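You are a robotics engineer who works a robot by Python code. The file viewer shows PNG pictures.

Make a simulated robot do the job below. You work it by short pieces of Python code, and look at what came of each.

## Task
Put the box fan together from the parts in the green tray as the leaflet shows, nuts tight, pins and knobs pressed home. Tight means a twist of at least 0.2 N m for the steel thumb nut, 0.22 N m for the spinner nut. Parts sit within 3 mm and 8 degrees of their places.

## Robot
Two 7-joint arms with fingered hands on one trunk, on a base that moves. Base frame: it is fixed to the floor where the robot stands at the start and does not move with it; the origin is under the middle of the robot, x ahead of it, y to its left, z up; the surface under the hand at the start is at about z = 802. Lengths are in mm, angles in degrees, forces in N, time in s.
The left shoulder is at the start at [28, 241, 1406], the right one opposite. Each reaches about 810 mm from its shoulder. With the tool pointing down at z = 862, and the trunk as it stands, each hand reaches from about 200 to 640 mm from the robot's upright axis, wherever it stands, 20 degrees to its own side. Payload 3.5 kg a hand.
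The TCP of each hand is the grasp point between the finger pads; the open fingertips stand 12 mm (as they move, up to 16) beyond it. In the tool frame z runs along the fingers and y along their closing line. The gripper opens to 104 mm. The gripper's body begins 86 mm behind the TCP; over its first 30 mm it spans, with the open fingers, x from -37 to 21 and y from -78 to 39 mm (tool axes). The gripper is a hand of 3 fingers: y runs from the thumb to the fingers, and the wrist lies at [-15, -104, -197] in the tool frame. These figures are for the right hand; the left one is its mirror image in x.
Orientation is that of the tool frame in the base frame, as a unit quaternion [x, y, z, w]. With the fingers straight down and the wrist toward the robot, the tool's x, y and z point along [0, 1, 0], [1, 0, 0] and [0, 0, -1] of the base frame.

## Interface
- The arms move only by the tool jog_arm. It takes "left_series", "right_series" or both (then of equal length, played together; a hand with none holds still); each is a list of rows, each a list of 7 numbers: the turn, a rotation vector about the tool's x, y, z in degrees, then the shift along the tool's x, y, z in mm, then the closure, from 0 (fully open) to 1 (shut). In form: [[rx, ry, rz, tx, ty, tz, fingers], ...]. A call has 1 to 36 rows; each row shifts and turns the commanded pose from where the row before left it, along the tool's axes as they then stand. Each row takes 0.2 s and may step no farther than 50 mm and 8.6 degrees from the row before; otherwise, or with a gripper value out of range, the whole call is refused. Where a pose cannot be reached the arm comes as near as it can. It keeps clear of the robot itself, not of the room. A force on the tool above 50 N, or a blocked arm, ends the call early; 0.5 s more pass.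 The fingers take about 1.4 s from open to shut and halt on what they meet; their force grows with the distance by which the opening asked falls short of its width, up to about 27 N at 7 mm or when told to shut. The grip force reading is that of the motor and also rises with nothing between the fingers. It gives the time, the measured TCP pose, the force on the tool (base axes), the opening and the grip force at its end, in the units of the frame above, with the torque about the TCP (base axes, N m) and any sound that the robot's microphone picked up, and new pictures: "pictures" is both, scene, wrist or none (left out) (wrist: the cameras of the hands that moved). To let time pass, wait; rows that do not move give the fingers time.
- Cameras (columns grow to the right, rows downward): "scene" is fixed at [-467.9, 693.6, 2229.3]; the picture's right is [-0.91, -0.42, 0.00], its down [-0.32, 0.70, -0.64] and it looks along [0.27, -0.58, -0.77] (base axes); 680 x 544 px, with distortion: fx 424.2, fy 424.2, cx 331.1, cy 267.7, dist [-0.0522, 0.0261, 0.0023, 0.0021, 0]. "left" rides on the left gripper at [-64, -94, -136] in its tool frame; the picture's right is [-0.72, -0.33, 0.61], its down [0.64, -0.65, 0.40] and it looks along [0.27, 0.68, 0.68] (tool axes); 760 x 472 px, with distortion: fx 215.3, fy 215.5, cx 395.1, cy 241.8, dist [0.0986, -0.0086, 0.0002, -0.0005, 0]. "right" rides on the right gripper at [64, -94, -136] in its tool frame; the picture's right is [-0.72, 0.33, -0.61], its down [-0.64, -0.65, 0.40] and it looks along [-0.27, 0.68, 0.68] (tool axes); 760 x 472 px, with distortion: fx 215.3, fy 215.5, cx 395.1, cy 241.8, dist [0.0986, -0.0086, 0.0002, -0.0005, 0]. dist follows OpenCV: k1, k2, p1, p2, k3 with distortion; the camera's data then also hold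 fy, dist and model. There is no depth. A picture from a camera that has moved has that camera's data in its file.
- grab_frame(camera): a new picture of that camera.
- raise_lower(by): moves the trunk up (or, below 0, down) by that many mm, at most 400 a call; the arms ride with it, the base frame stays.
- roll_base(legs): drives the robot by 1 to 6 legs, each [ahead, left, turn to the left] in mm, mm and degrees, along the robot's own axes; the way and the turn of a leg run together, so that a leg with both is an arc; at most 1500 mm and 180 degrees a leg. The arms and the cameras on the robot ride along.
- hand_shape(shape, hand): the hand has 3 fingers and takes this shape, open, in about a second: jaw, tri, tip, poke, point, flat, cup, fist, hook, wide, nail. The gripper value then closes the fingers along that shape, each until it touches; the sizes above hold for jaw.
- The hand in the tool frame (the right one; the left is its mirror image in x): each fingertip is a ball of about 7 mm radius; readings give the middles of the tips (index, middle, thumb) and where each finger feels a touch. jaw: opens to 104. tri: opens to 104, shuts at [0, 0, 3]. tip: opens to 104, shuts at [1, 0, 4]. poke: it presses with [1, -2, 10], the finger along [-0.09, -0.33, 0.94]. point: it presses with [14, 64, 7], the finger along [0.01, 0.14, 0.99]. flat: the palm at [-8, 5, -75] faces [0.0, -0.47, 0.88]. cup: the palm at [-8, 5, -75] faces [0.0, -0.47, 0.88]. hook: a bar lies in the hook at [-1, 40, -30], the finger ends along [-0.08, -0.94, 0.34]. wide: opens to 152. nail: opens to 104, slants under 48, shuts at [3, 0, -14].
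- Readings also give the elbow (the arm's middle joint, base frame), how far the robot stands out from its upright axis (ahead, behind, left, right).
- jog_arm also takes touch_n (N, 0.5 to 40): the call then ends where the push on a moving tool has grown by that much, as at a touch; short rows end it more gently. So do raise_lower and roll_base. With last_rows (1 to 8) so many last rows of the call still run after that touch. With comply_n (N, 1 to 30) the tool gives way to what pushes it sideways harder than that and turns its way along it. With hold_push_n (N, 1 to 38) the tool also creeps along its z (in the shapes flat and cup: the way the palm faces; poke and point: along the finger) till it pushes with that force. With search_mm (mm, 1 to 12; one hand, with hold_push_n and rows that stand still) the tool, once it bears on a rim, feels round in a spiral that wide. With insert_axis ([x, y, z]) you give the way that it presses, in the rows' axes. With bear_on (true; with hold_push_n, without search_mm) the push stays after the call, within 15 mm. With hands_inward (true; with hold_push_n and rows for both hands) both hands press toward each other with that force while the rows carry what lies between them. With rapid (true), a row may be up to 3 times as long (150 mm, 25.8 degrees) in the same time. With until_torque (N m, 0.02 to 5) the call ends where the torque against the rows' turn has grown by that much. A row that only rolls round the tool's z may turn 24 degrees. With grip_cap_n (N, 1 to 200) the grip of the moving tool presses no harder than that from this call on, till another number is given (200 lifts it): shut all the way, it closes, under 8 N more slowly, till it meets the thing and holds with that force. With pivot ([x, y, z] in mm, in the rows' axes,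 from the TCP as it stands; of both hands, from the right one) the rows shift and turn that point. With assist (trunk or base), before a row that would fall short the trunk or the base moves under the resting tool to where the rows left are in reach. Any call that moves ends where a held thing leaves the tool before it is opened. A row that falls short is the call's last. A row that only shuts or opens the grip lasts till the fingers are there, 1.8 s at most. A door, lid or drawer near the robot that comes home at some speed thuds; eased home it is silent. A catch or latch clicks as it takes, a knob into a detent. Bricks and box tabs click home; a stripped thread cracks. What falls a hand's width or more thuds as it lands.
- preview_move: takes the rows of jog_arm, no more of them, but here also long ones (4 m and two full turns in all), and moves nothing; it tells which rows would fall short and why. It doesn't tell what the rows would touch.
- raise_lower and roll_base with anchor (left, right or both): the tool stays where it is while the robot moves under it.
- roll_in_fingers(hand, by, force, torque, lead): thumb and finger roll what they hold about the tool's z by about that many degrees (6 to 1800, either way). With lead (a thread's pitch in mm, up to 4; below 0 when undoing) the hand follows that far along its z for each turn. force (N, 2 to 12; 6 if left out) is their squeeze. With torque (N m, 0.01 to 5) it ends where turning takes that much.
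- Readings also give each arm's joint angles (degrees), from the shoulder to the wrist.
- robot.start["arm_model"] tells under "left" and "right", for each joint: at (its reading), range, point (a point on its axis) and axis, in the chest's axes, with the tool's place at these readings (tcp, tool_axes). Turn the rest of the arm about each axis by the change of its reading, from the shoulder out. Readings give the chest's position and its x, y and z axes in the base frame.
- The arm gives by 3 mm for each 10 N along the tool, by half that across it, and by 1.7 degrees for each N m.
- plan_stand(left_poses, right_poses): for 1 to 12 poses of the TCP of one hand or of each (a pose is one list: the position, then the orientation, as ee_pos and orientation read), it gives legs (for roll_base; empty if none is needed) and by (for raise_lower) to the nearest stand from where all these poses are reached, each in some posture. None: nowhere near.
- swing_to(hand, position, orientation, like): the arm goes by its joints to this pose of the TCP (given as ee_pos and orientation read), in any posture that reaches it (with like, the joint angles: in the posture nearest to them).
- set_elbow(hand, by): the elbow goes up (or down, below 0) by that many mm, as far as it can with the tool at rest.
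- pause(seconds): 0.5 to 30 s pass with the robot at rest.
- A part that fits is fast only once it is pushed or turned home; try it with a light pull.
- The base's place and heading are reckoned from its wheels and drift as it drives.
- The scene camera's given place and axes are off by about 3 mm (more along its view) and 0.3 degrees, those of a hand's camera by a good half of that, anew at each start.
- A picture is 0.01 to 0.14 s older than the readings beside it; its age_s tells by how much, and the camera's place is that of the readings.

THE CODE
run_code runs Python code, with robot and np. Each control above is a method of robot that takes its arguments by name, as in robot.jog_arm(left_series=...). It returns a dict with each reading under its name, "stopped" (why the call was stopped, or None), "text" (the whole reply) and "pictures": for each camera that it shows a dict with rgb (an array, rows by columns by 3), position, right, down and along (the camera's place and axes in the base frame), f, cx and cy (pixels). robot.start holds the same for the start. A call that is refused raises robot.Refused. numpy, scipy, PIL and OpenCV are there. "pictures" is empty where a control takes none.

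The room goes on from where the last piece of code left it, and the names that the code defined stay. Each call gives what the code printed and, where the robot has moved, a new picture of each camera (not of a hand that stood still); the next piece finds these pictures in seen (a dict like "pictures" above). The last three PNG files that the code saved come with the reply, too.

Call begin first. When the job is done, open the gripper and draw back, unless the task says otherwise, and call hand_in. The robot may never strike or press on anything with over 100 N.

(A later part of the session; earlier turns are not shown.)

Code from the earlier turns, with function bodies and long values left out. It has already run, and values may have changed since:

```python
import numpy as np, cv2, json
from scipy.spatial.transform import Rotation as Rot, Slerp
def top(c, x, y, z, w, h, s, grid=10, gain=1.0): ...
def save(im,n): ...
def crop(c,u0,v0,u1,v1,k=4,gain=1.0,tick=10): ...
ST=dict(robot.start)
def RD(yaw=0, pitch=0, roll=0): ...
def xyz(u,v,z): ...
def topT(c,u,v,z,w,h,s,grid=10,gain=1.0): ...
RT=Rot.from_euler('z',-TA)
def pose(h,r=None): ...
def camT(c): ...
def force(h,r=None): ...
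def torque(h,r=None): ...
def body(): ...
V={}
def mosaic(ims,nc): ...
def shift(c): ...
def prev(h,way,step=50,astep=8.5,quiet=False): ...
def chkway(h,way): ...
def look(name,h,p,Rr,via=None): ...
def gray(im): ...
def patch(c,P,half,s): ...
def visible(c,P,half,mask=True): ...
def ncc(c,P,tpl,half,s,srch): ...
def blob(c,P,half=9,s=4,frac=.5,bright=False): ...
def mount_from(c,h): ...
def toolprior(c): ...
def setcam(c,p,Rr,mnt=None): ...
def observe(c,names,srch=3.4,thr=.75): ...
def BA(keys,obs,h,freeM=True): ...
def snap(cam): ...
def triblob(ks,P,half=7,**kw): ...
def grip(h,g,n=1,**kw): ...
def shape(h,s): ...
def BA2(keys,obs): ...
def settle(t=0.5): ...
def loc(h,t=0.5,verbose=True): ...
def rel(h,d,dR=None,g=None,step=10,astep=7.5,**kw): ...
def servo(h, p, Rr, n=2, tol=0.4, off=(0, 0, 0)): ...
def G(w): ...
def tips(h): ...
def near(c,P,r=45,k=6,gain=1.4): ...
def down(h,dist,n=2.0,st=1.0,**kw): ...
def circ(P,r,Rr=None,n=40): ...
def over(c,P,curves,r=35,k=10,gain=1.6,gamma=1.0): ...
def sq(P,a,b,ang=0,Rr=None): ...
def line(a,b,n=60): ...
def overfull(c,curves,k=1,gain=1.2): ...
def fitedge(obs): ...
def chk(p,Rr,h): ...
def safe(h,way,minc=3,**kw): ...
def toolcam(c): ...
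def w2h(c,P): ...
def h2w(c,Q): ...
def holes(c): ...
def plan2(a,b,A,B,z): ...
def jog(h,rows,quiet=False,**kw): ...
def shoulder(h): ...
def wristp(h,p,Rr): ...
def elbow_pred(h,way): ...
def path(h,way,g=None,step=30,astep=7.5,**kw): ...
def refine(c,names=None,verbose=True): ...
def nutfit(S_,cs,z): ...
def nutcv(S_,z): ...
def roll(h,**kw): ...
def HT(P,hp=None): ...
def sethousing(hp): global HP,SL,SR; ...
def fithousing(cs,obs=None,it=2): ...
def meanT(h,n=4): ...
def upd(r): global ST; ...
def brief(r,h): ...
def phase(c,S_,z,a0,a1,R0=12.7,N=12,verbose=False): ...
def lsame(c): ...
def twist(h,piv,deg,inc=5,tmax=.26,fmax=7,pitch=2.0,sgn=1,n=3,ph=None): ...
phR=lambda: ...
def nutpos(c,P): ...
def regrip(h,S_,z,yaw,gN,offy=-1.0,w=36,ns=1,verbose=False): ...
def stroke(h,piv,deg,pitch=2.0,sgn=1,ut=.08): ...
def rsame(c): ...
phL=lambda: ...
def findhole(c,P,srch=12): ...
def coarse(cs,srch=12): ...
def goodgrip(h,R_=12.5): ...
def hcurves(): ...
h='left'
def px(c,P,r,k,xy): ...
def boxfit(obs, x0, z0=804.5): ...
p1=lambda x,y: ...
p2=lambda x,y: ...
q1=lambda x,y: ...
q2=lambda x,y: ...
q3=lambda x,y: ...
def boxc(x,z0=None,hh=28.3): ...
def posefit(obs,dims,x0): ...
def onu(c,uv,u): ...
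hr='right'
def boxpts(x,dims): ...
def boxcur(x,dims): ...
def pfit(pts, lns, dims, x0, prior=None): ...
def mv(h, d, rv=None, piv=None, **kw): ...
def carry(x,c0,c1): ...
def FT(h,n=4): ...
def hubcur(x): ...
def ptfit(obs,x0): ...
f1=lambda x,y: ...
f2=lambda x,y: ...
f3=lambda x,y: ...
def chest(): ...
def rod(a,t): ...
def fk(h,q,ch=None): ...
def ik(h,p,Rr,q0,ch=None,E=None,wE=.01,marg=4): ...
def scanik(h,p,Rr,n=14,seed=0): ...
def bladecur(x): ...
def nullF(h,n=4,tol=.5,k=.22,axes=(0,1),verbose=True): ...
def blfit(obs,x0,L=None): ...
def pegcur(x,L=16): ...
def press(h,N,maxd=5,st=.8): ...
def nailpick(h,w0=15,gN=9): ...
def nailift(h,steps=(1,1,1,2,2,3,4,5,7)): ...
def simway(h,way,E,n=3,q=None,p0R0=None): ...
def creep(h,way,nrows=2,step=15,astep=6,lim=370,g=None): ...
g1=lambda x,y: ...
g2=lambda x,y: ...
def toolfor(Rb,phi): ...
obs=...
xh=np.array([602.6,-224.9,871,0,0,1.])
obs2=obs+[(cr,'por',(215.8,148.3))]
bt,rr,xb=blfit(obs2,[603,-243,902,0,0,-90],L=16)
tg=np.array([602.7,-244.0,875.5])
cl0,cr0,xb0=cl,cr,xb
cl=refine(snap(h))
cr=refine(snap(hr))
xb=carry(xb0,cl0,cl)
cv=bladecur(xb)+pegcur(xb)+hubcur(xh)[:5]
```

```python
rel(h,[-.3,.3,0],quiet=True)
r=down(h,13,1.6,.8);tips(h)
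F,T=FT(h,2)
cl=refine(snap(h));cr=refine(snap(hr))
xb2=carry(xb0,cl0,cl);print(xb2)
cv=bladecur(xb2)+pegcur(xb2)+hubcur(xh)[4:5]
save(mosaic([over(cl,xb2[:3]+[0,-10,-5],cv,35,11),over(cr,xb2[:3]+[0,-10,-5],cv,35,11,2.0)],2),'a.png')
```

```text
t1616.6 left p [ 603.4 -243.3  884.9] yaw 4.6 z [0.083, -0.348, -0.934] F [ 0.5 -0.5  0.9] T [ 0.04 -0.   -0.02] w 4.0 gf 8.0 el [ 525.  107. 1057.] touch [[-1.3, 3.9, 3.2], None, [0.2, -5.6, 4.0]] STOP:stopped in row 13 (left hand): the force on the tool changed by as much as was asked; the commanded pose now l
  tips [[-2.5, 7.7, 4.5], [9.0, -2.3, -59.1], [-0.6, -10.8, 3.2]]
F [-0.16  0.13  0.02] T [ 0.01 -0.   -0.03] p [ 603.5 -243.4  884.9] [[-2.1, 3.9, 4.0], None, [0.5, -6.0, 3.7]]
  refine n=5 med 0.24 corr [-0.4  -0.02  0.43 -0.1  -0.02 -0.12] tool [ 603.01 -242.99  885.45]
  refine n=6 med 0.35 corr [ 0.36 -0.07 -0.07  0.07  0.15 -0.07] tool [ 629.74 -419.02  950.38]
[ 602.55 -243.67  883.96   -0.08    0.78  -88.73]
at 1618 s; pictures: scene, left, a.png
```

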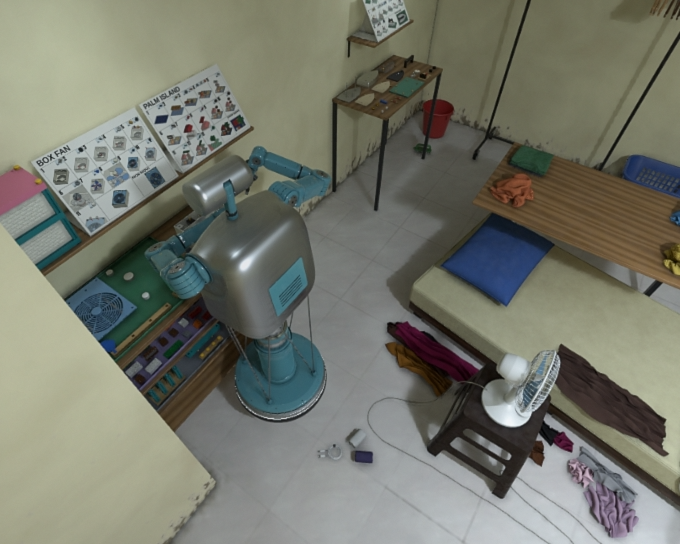

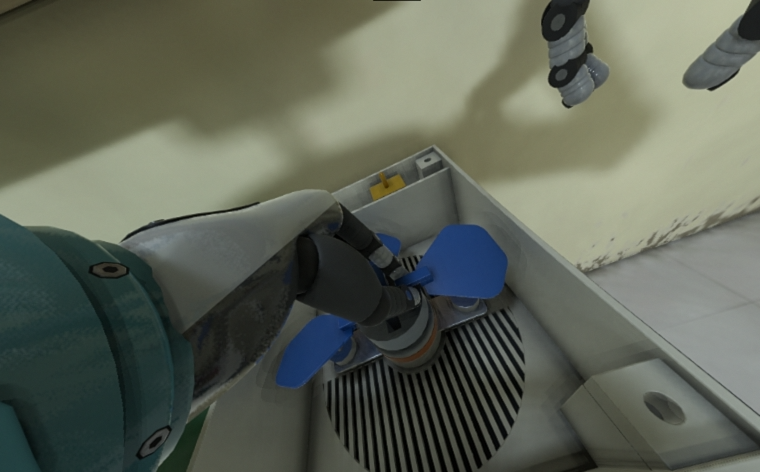

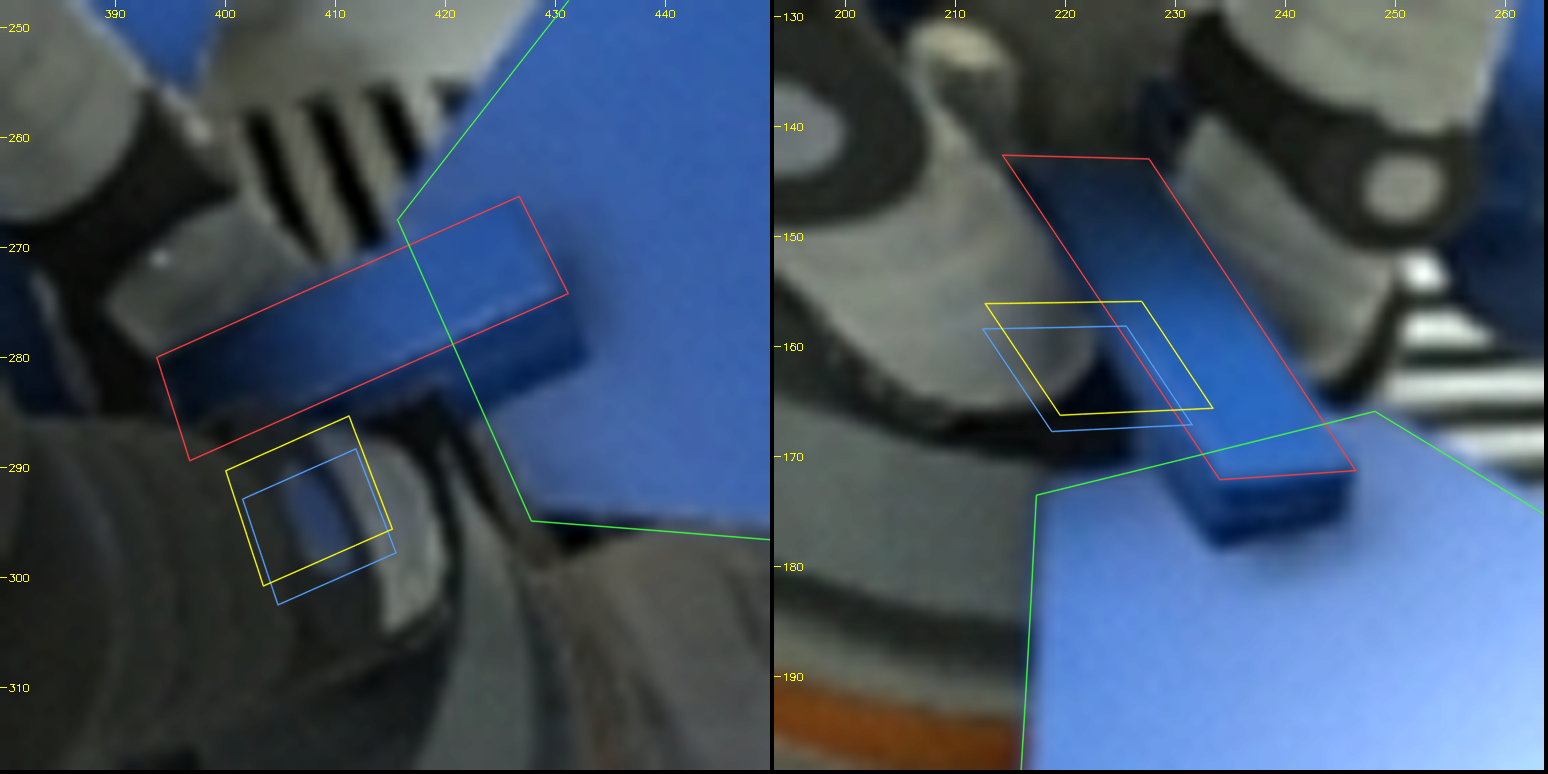

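```python
F=press(h,2.5,8,.8);tips(h);brief(ST,h)
cl=refine(snap(h));cr=refine(snap(hr))
xb2=carry(xb0,cl0,cl);print(xb2)
cv=bladecur(xb2)+pegcur(xb2)+hubcur(xh)[4:5]
save(mosaic([over(cl,xb2[:3]+[0,-10,-5],cv,35,11),over(cr,xb2[:3]+[0,-10,-5],cv,35,11,2.0)],2),'a.png')
```

```text
z 884.7 F [-0.1  0.1  2.1] w 4.0
   z 884.5 F [-0.3  0.   4.4] w 4.0
  tips [[-2.5, 7.7, 4.5], [9.0, -2.3, -59.1], [-0.6, -10.8, 3.2]]
t1619.9 left p [ 603.1 -243.3  884.5] yaw 4.5 z [0.084, -0.351, -0.933] F [-0.3  0.   4.4] T [-0.04  0.04 -0.02] w 4.0 gf 8.6 el [ 521.  110. 1053.] touch [[-1.9, 4.2, 4.1], None, [0.4, -7.9, 5.9]] 
  refine n=5 med 0.24 corr [-0.51  0.06  0.53 -0.15  0.01 -0.15] tool [ 602.61 -242.87  885.18]
  refine n=6 med 0.39 corr [ 0.36 -0.14  0.02  0.05  0.14 -0.06] tool [ 629.56 -419.01  950.57]
[ 602.16 -243.56  883.69   -0.12    0.67  -88.75]
at 1620 s; pictures: scene, a.png
```

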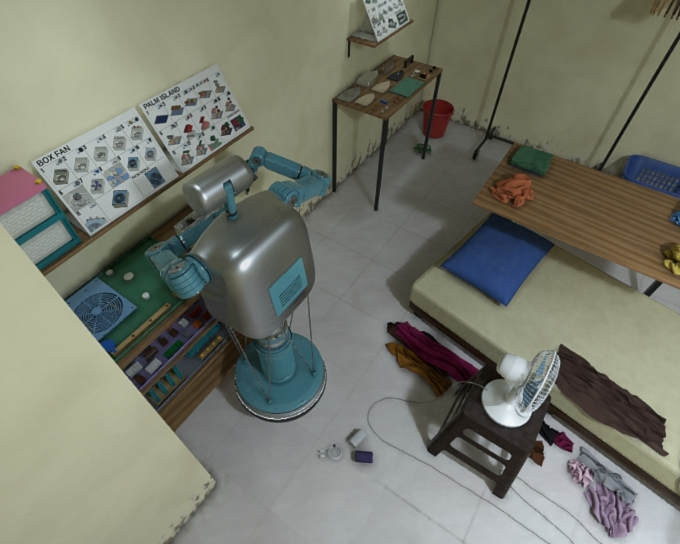

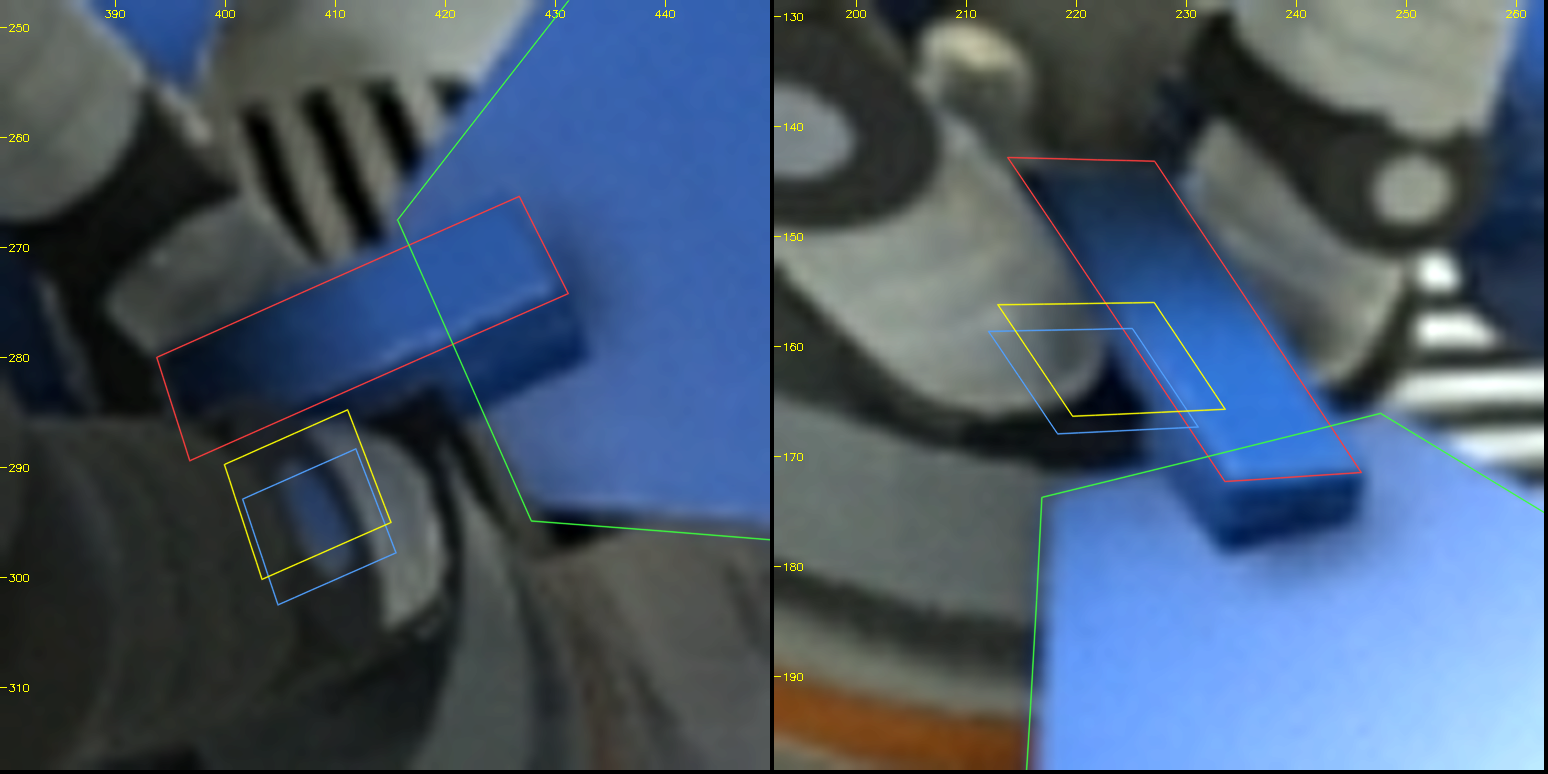

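```python
rel(h,[0.15,0,1.0],quiet=True)
nullF(h,3,tol=.35)
F,T=FT(h,2)
cl=refine(snap(h));cr=refine(snap(hr))
xb2=carry(xb0,cl0,cl);print(xb2)
cv=bladecur(xb2)+pegcur(xb2)+hubcur(xh)[4:5]
save(mosaic([over(cl,xb2[:3]+[0,-35,-5],cv,65,6),over(cr,xb2[:3]+[0,-35,-5],cv,65,6,1.5)],2),'a.png')
```

```text
F [-1.58  0.43  3.34] p [ 603.6 -243.4  884.7]
   F [-0.19 -0.2   3.14] p [ 603.3 -243.3  884.6]
F [-0.67 -0.34  2.85] T [-0.01  0.03 -0.01] p [ 603.3 -243.3  884.6] [[-2.0, 3.9, 4.2], None, [1.1, -8.3, 5.1]]
  refine n=5 med 0.26 corr [-0.44  0.02  0.52 -0.13 -0.   -0.11] tool [ 602.83 -242.89  885.24]
  refine n=6 med 0.42 corr [ 0.32 -0.09 -0.01  0.05  0.15 -0.06] tool [ 629.6  -419.05  950.55]
[ 602.37 -243.57  883.75   -0.12    0.77  -88.75]
at 1623 s; pictures: scene, a.png
```

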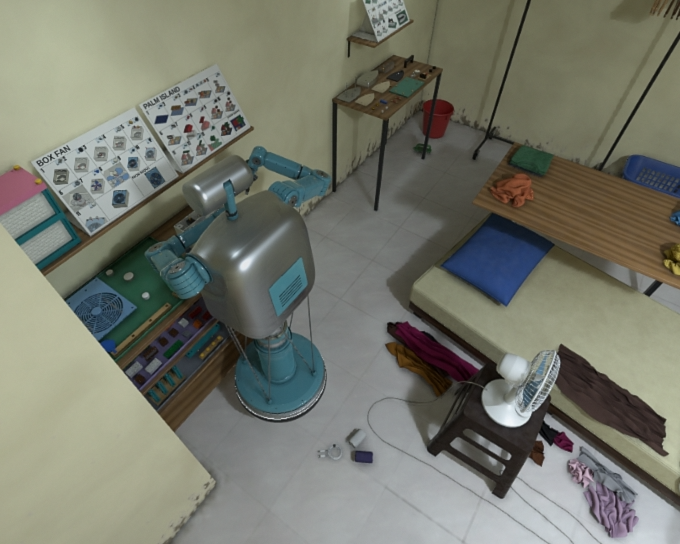

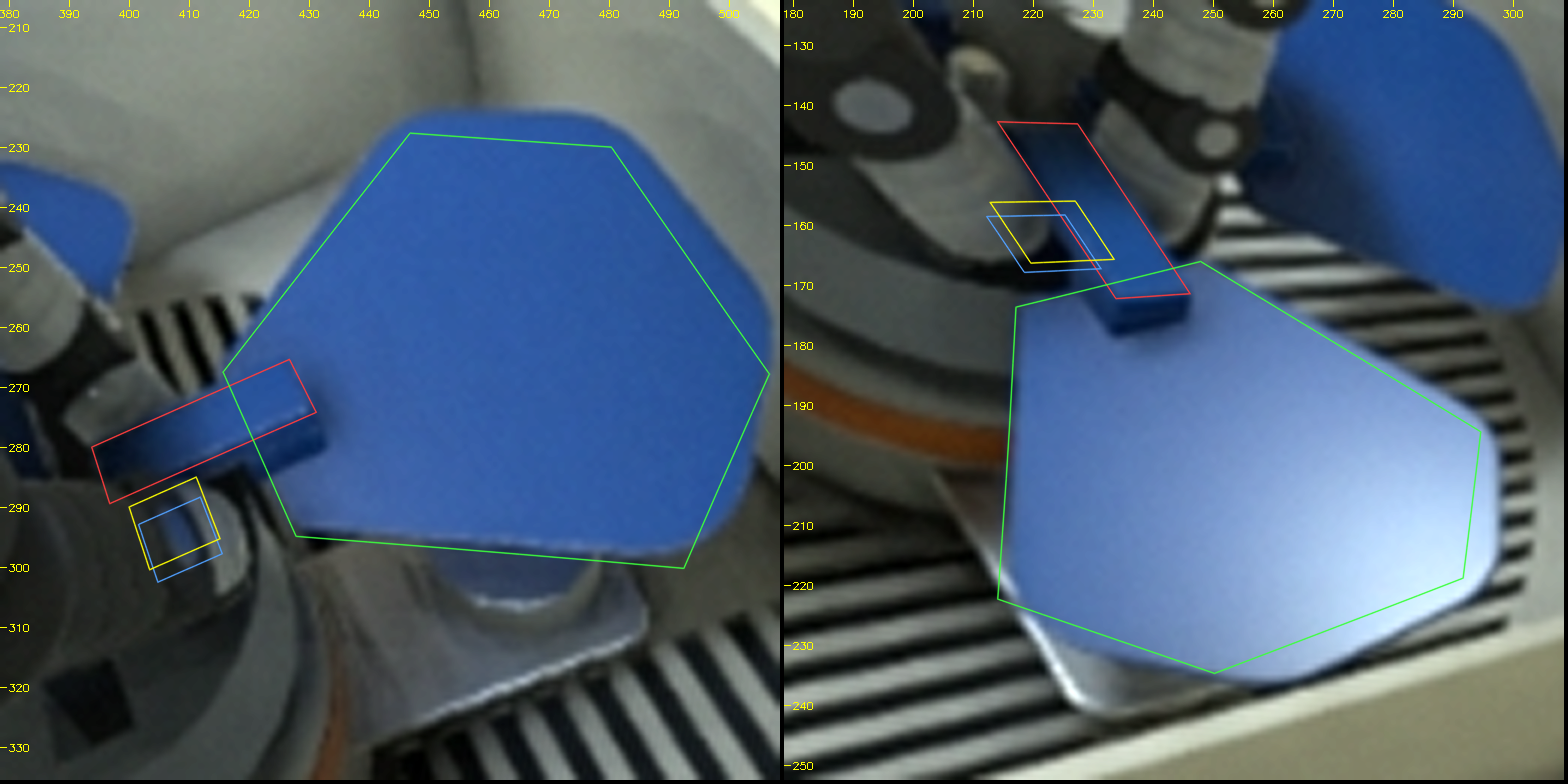

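```python
for i in range(3):
    rel(h,[0,0,.7],quiet=True);r=upd(robot.pause(seconds=.6));F=RT.apply(r[h+'_mean force']);print(np.round(F,2),pose(h)[0].round(1))
    if F[2]<1.2: break
if F[2]<1.6 and np.hypot(F[0],F[1])<1.0:
    grip(h,G(30),1);settle(.6)
    cl=refine(snap(h));cr=refine(snap(hr))
    xs=np.array([602.7,-244,871,0,0,-89.])
    cv=bladecur(xs)+hubcur(xh)[4:5]
    save(mosaic([over(cl,xs[:3]+[0,-35,-5],cv,65,6),over(cr,xs[:3]+[0,-35,-5],cv,65,6,1.5)],2),'a.png')
```

```text
[ 0.07 -0.27  0.93] [ 603.3 -243.2  884.8]
t1625.3 left p [ 603.3 -243.2  884.8] yaw 4.5 z [0.084, -0.351, -0.933] F [ 0.  -0.   0.6] T [0.01 0.   0.01] w 29.7 gf 0.0 el [ 522.  109. 1052.] touch [None, None, [5.5, -24.4, 11.3]] 
  refine n=5 med 0.27 corr [-0.54  0.18  0.58 -0.22  0.02 -0.18] tool [ 602.74 -242.78  885.57]
  refine n=6 med 0.46 corr [ 0.38 -0.27  0.35  0.06  0.13 -0.07] tool [ 629.79 -419.21  950.8 ]
at 1626 s; pictures: scene, left, a.png
```

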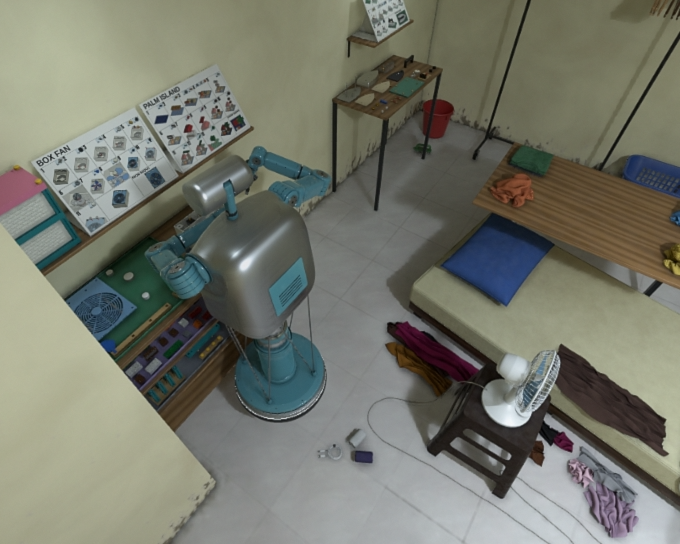

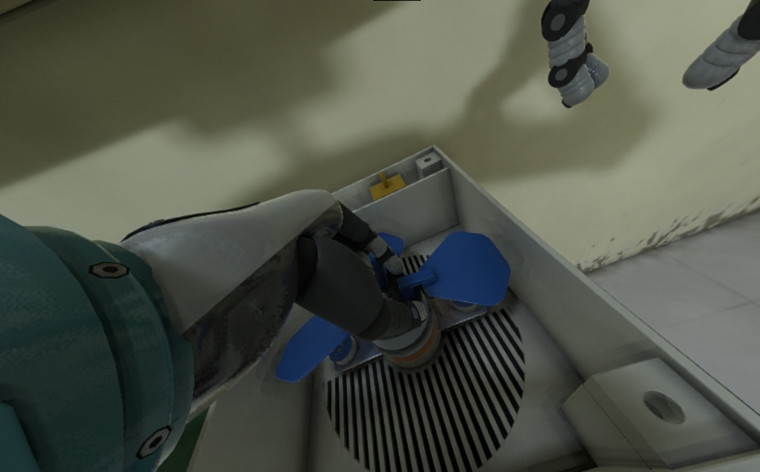

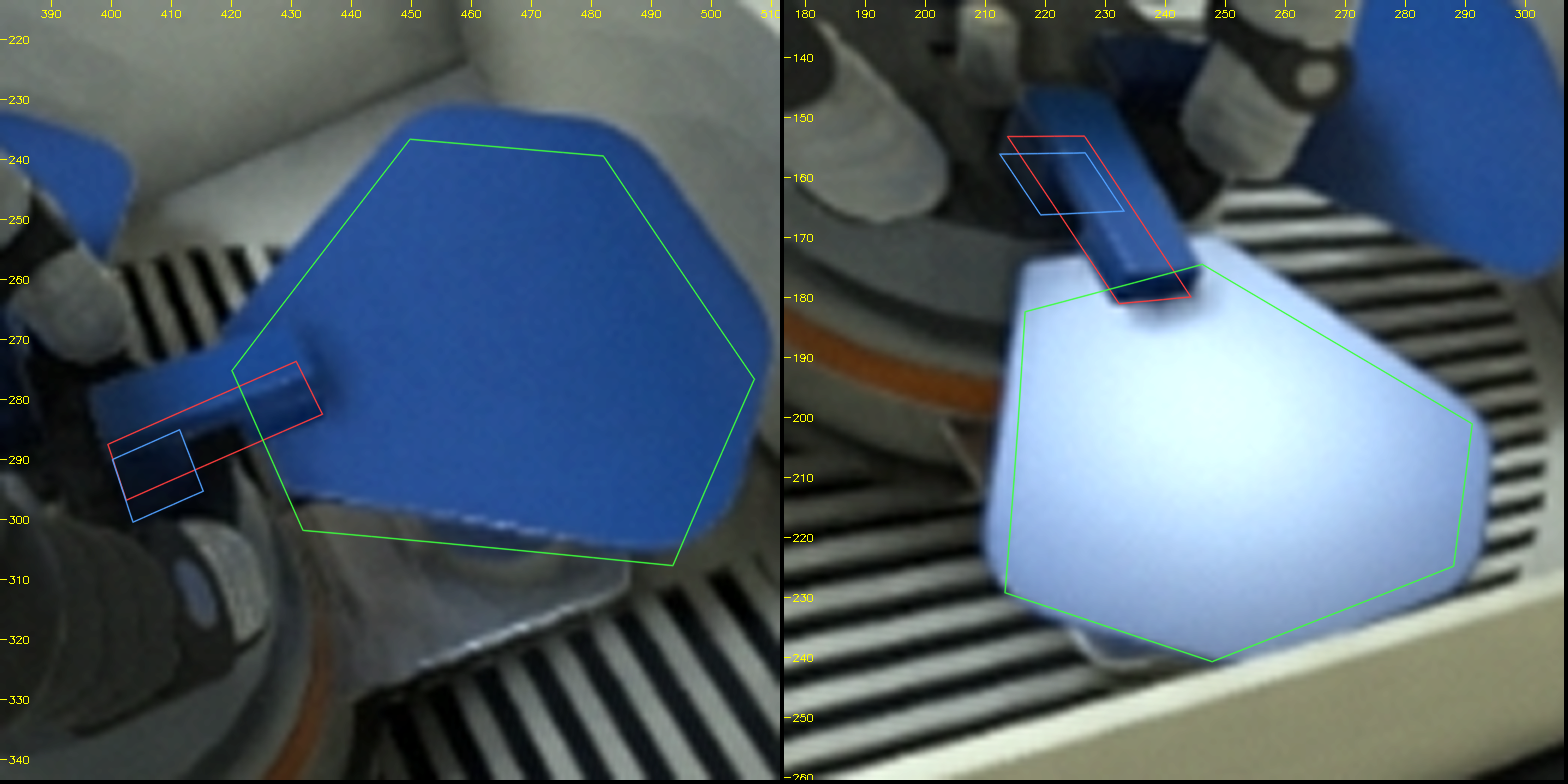

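```python
rel(h,[0,0,24],step=5,quiet=True);tips(h)
p0,R0=pose(h)
path(h,[((590,-243,915),toolfor(Rz(-90),10))],step=8);tips(h)
settle(.5)
cl=refine(snap(h));cr=refine(snap(hr))
save(mosaic([over(cl,xs[:3]+[0,-10,5],[],35,11),over(cr,xs[:3]+[0,-10,5],[],35,11,2.0)],2),'a.png')
```

```text
tips [[-0.2, 22.4, 5.4], [8.5, -3.9, -48.6], [0.3, -23.5, 2.1]]
Traceback (most recent call last):
  File "code214", line 3, in <module>
    path(h,[((590,-243,915),toolfor(Rz(-90),10))],step=8);tips(h)
                                    ^^
NameError: name 'Rz' is not defined
at 1627 s; pictures: scene, left
```

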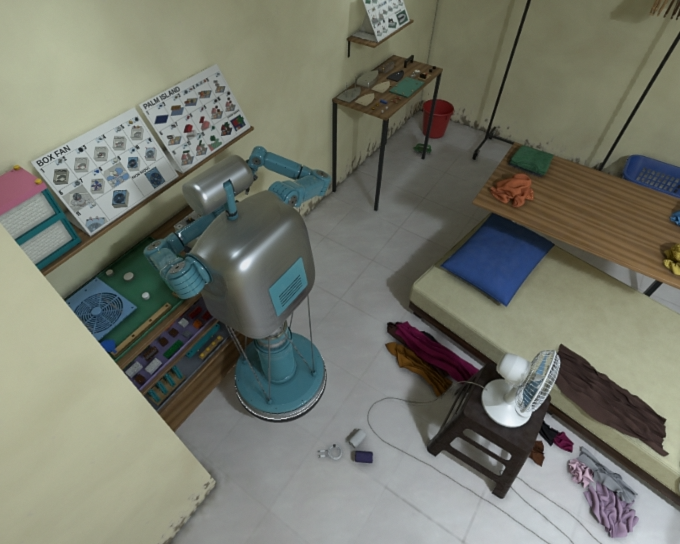

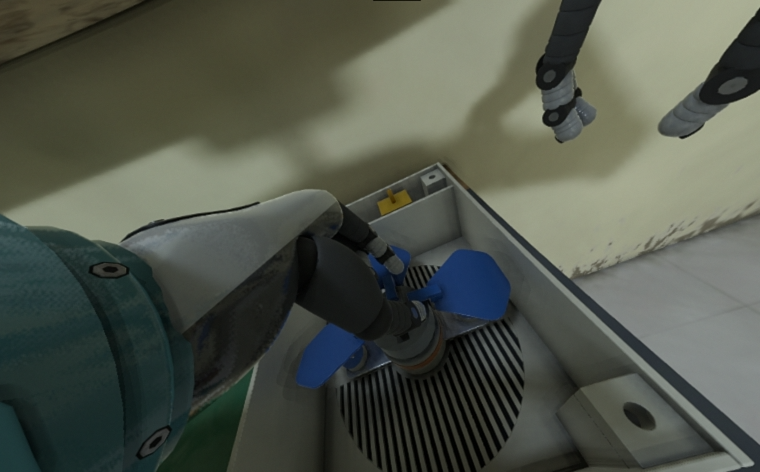

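```python
Rz=lambda a:Rot.from_euler('z',a,degrees=True)
Rq=toolfor(Rz(-90),12)
off=np.array([-.2,22.4,5.4])
path(h,[(np.array([602.7,-244.3,903])-Rq.apply(off),Rq)],step=8);tips(h)
settle(.5)
cl=refine(snap(h));cr=refine(snap(hr))
pt,Rt=cl['tool'];Pi=pt+Rt.apply(ST['left_fingertips'][0]);print(Pi)
cv=[circ(Pi,7),np.array([Pi,Pi-[0,0,17]])]
save(mosaic([over(cl,xs[:3]+[0,-5,15],cv,35,11),over(cr,xs[:3]+[0,-5,15],cv,35,11,2.0)],2),'a.png')
```

```text
t1628.5 left p [ 579.9 -242.   907.4] yaw -0.0 z [-0.004, -0.204, -0.979] F [-0.1  0.5  0.2] T [0.02 0.02 0.05] w 29.1 gf 0.1 el [ 525.   90. 1073.]  
  tips [[-0.2, 22.4, 5.4], [8.5, -3.9, -48.6], [0.3, -23.5, 2.1]]
  refine n=6 med 0.13 corr [-0.04 -0.18  0.19 -0.02  0.01  0.01] tool [ 579.79 -241.92  907.58]
  refine n=4 med 0.36 corr [ 0.08 -0.1   0.4  -0.15 -0.    0.02] tool [ 629.51 -419.13  950.8 ]
[ 602.17 -243.25  902.26]
at 1629 s; pictures: scene, left, a.png
```

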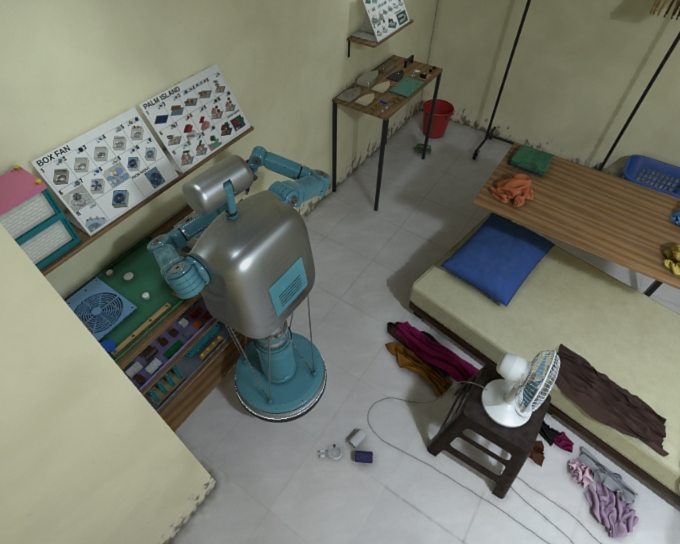

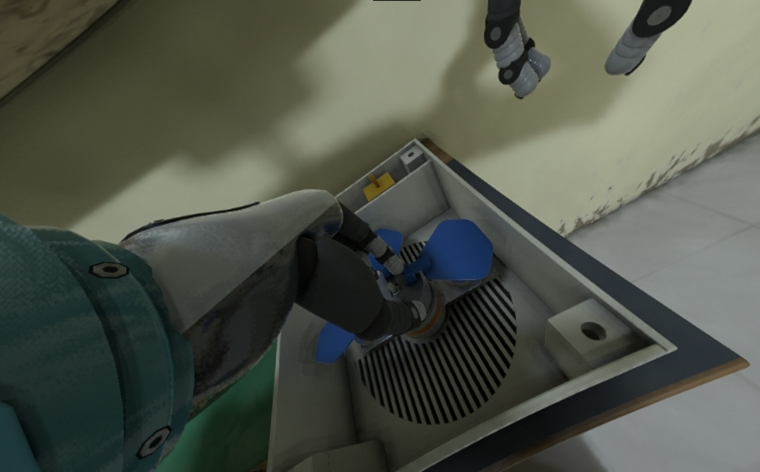

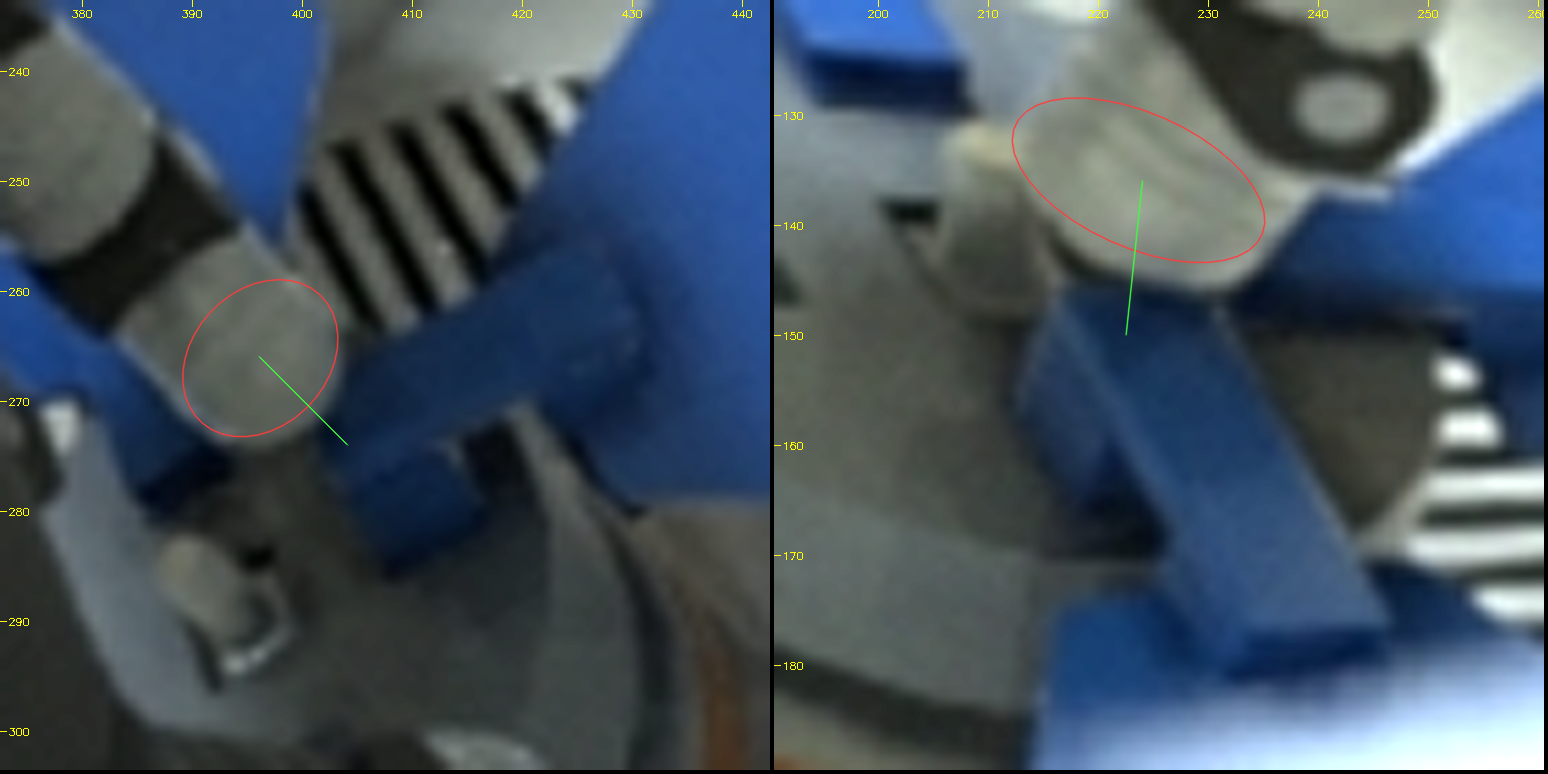

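```python
rel(h,[.3,-.5,0],quiet=True)
r=down(h,21,4,1.0);tips(h)
F,T=FT(h,1)
cl=refine(snap(h));cr=refine(snap(hr))
cv=bladecur(xs)
save(mosaic([over(cl,xs[:3]+[0,-35,-5],cv,65,6),over(cr,xs[:3]+[0,-35,-5],cv,65,6,1.5)],2),'a.png')
```

```text
t1633.7 left p [ 580.4 -241.5  887.4] yaw -0.3 z [0.001, -0.206, -0.979] F [ 0.4 -0.4  4.1] T [-0.01 -0.08 -0.04] w 32.1 gf 0.0 el [ 524.   86. 1065.] touch [[5.1, 22.0, 10.9], None, None] 
  tips [[-0.1, 21.4, 2.8], [8.2, -3.4, -47.1], [0.3, -23.5, 2.1]]
F [0.11 0.04 4.65] T [ 0.01 -0.11 -0.01] p [ 580.3 -241.4  887.8] [[4.9, 23.9, 11.0], None, None]
  refine n=6 med 0.11 corr [ 0.5  -0.48  0.67 -0.07  0.01 -0.06] tool [ 580.17 -242.15  888.55]
  refine n=5 med 0.55 corr [ 0.43 -0.11  0.   -0.06  0.02 -0.03] tool [ 629.58 -418.9   950.56]
at 1634 s; pictures: scene, left, a.png
```

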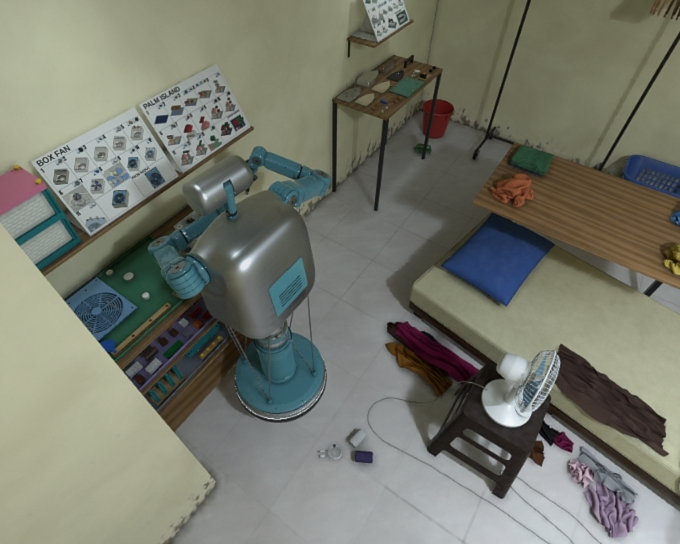

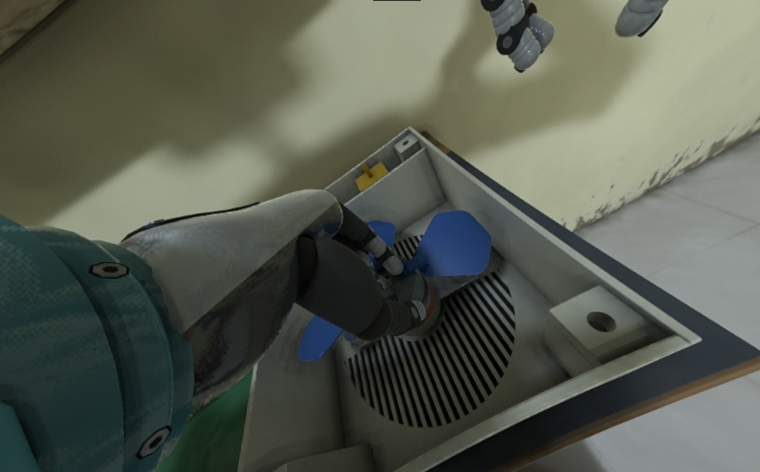

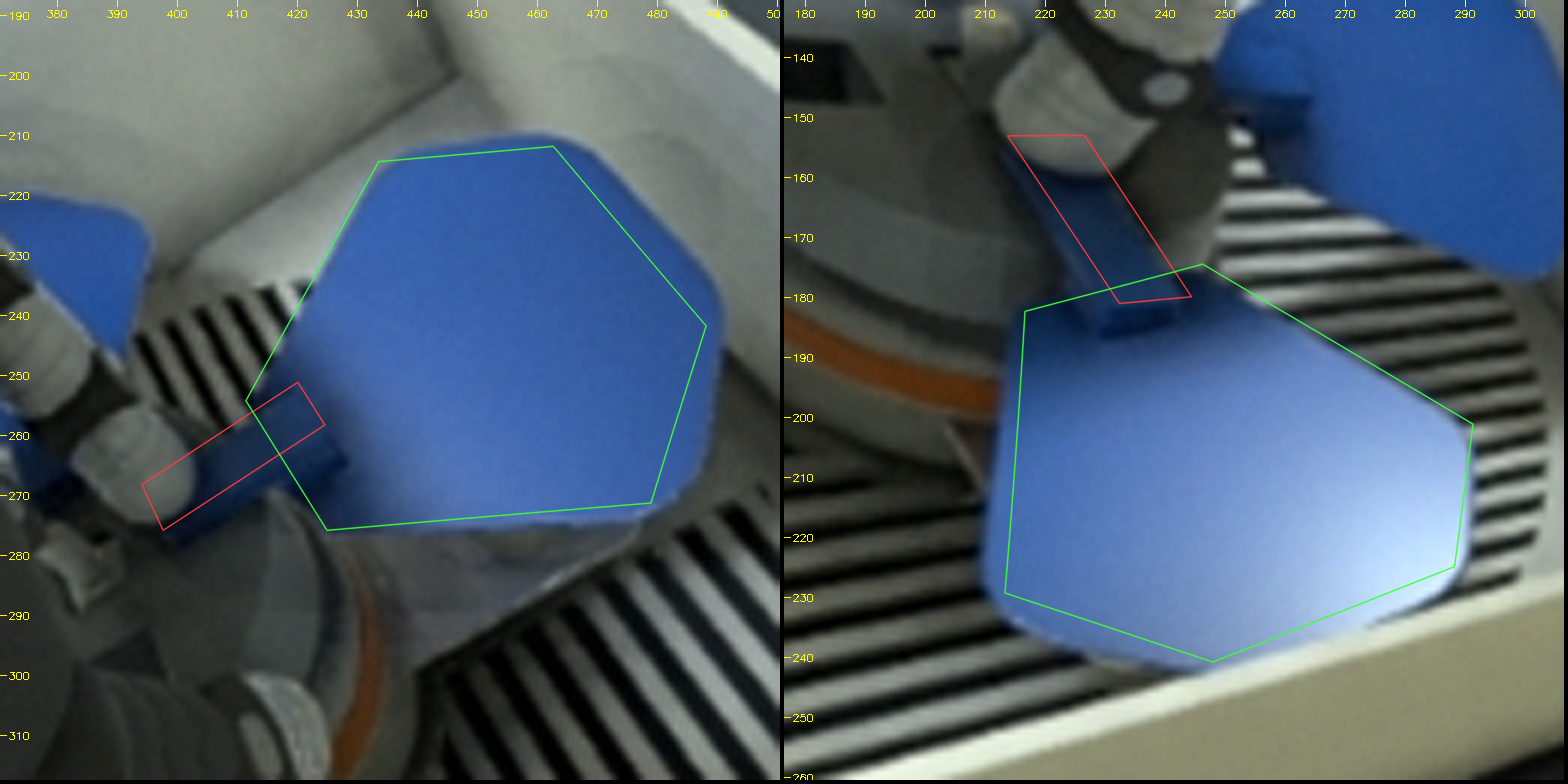

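```python
rel(h,[0,0,55],step=8,quiet=True)
safe(h,[((600,-150,950),RD(0))])
settle(.5)
cl=refine(snap(h));cr=refine(snap(hr))
save(mosaic([top(cl,603,-225,872,200,200,3.5,20,1.5),top(cr,603,-225,872,200,200,3.5,20,1.5)],2),'a.png')
shape(h,'nail');grip(h,G(20),1,quiet=True)
safe(h,[((625,0,940),RD(0)),((630,150,890),RD(0))])
upd(robot.set_elbow(hand='left',by=-60));brief(ST,h)
```

```text
t1637.2 left p [ 601.8 -148.1  950.8] yaw 0.0 z [0.001, -0.006, -1.0] F [0.1 0.1 0.1] T [0.02 0.01 0.  ] w 29.4 gf 0.1 el [ 554.  140. 1136.]  
  refine n=9 med 0.23 corr [-1.33 -0.01 -0.28 -0.08  0.05 -0.1 ] tool [ 599.82 -148.05  950.84]
  refine n=5 med 0.37 corr [-0.18 -0.09  0.25 -0.03  0.07  0.01] tool [ 629.23 -419.03  950.71]
t1648.6 left p [628.6 148.5 890.6] yaw 0.1 z [0.006, 0.001, -1.0] F [0.5 0.1 0.1] T [ 0.01  0.   -0.03] w 19.9 gf 0.2 el [ 400.  410. 1044.]  
t1649.6 left p [628.6 148.2 890.1] yaw 0.1 z [0.004, -0.001, -1.0] F [-0.4 -0.7 -0.4] T [ 0.02 -0.03  0.02] w 19.9 gf 0.0 el [378. 381. 990.]
at 1650 s; pictures: scene, left, a.png
```

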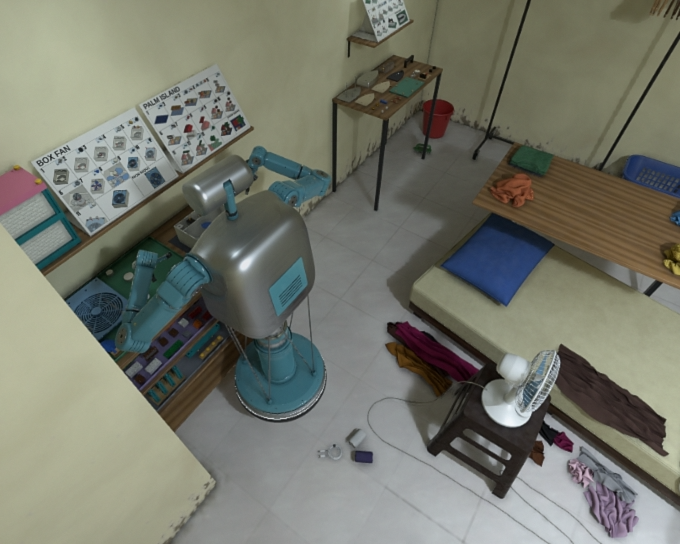

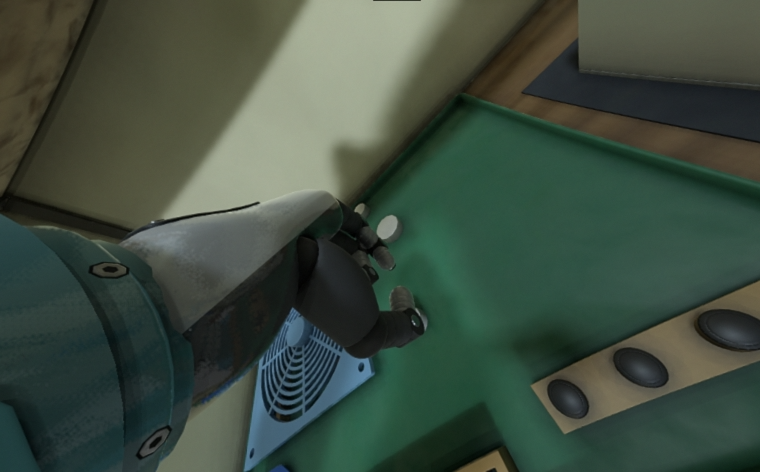

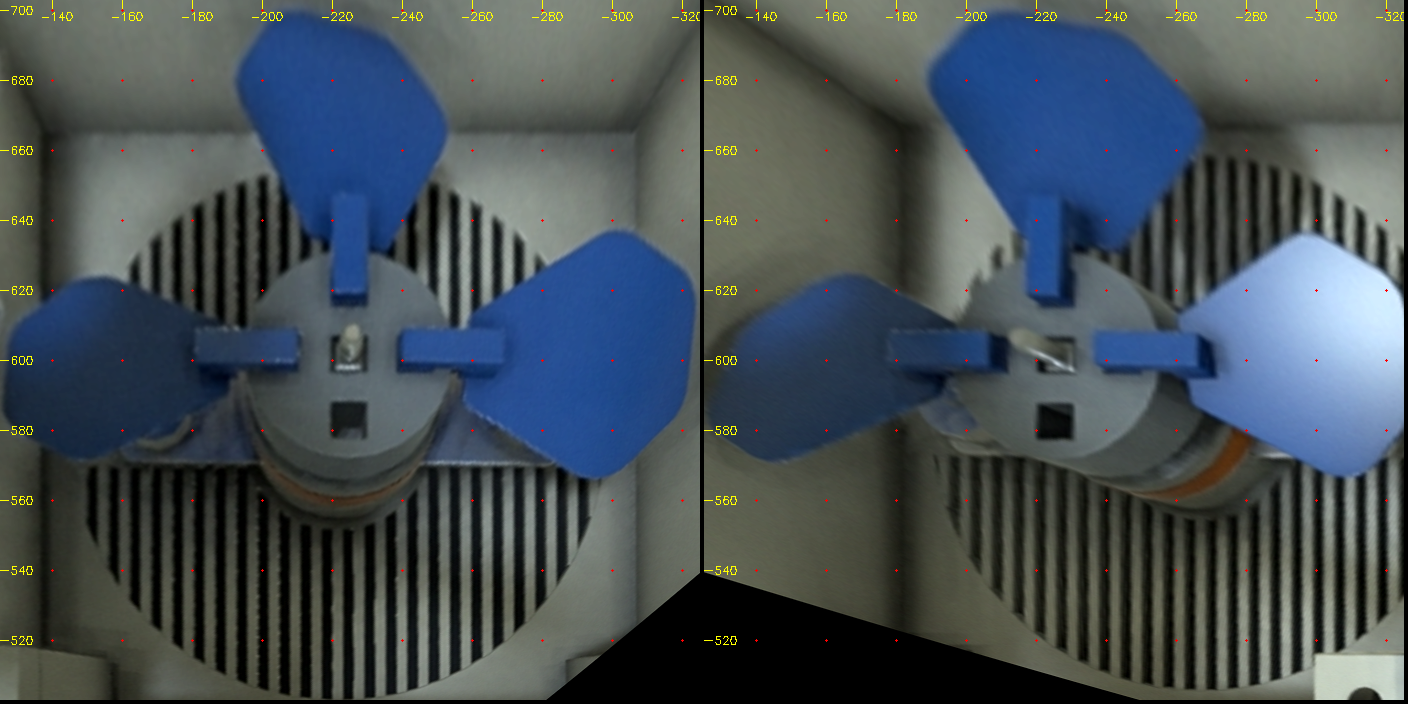

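```python
upd(robot.set_elbow(hand='left',by=-40));brief(ST,h)
creep(h,[((615,320,862),RD(0))],2,15,6,375)
upd(robot.set_elbow(hand='left',by=-40));brief(ST,h)
creep(h,[((580,346,856),RD(45))],2,15,6,375)
creep(h,[((545,400,854),RD(90))],2,15,6,375)
settle(.5);cl=refine(snap(h));V['k1']=cl
save(top(cl,540,431,826,120,140,6,10,1.5),'a.png')
```

```text
t1650.4 left p [629.5 149.5 891. ] yaw 0.2 z [0.003, -0.003, -1.0] F [-0.2 -0.2  0.6] T [ 0.   -0.01  0.01] w 19.9 gf 0.0 el [358. 347. 949.]  
   [627. 178. 886.] el [341. 366. 956.] [ 21.  40. -22. 134.  23. -93.  40.]
   [625. 206. 881.] el [324. 386. 968.] [ 17.  44. -17. 134.  26. -89.  39.]
   lowered [313. 340. 932.]
   [622. 233. 875.] el [297. 355. 937.] [ 10.  35.  -3. 132.  26. -90.  25.]
   [621. 262. 872.] el [281. 368. 946.] [  6.  38.   2. 130.  30. -86.  22.]
   [618. 290. 866.] el [272. 377. 951.] [  3.  39.   8. 128.  34. -82.  18.]
   lowered [278. 308. 909.]
   [617. 320. 862.] el [269. 320. 919.] [  5.  26.  19. 125.  32. -89.  -0.]
    !! left hand out of reach, approached as far as the arm can: row 1
t1658.2 left p [617.7 319.8 862.1] yaw -0.4 z [0.004, 0.002, -1.0] F [-0.7  0.7  1.1] T [ 0.01 -0.01 -0.01] w 19.9 gf 0.1 el [287. 276. 898.]  
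   [608. 326. 861.] el [279. 265. 893.] [  7.  13.  23. 128.  18. -94.  -1.]
   [598. 332. 859.] el [274. 259. 892.] [  6.  12.  22. 131.   9. -95.   9.]
   [588. 339. 857.] el [269. 259. 891.] [  4.  13.  19. 132.   2. -97.  20.]
   [579. 346. 856.] el [267. 257. 891.] [   4.   13.   16.  133.   -6. -100.   30.]
   [571. 359. 855.] el [276. 245. 889.] [   6.   11.   17.  132.  -14. -104.   36.]
   [561. 374. 855.] el [279. 253. 889.] [   7.   13.   16.  130.  -18. -109.   45.]
   [553. 387. 854.] el [293. 249. 891.] [   9.   11.   17.  128.  -24. -112.   50.]
   [543. 399. 854.] el [307. 240. 893.] [  12.    9.   18.  124.  -30. -115.   55.]
  refine: no landmarks tool [543.5 399.2 854.1]
at 1665 s; pictures: scene, left, a.png
```

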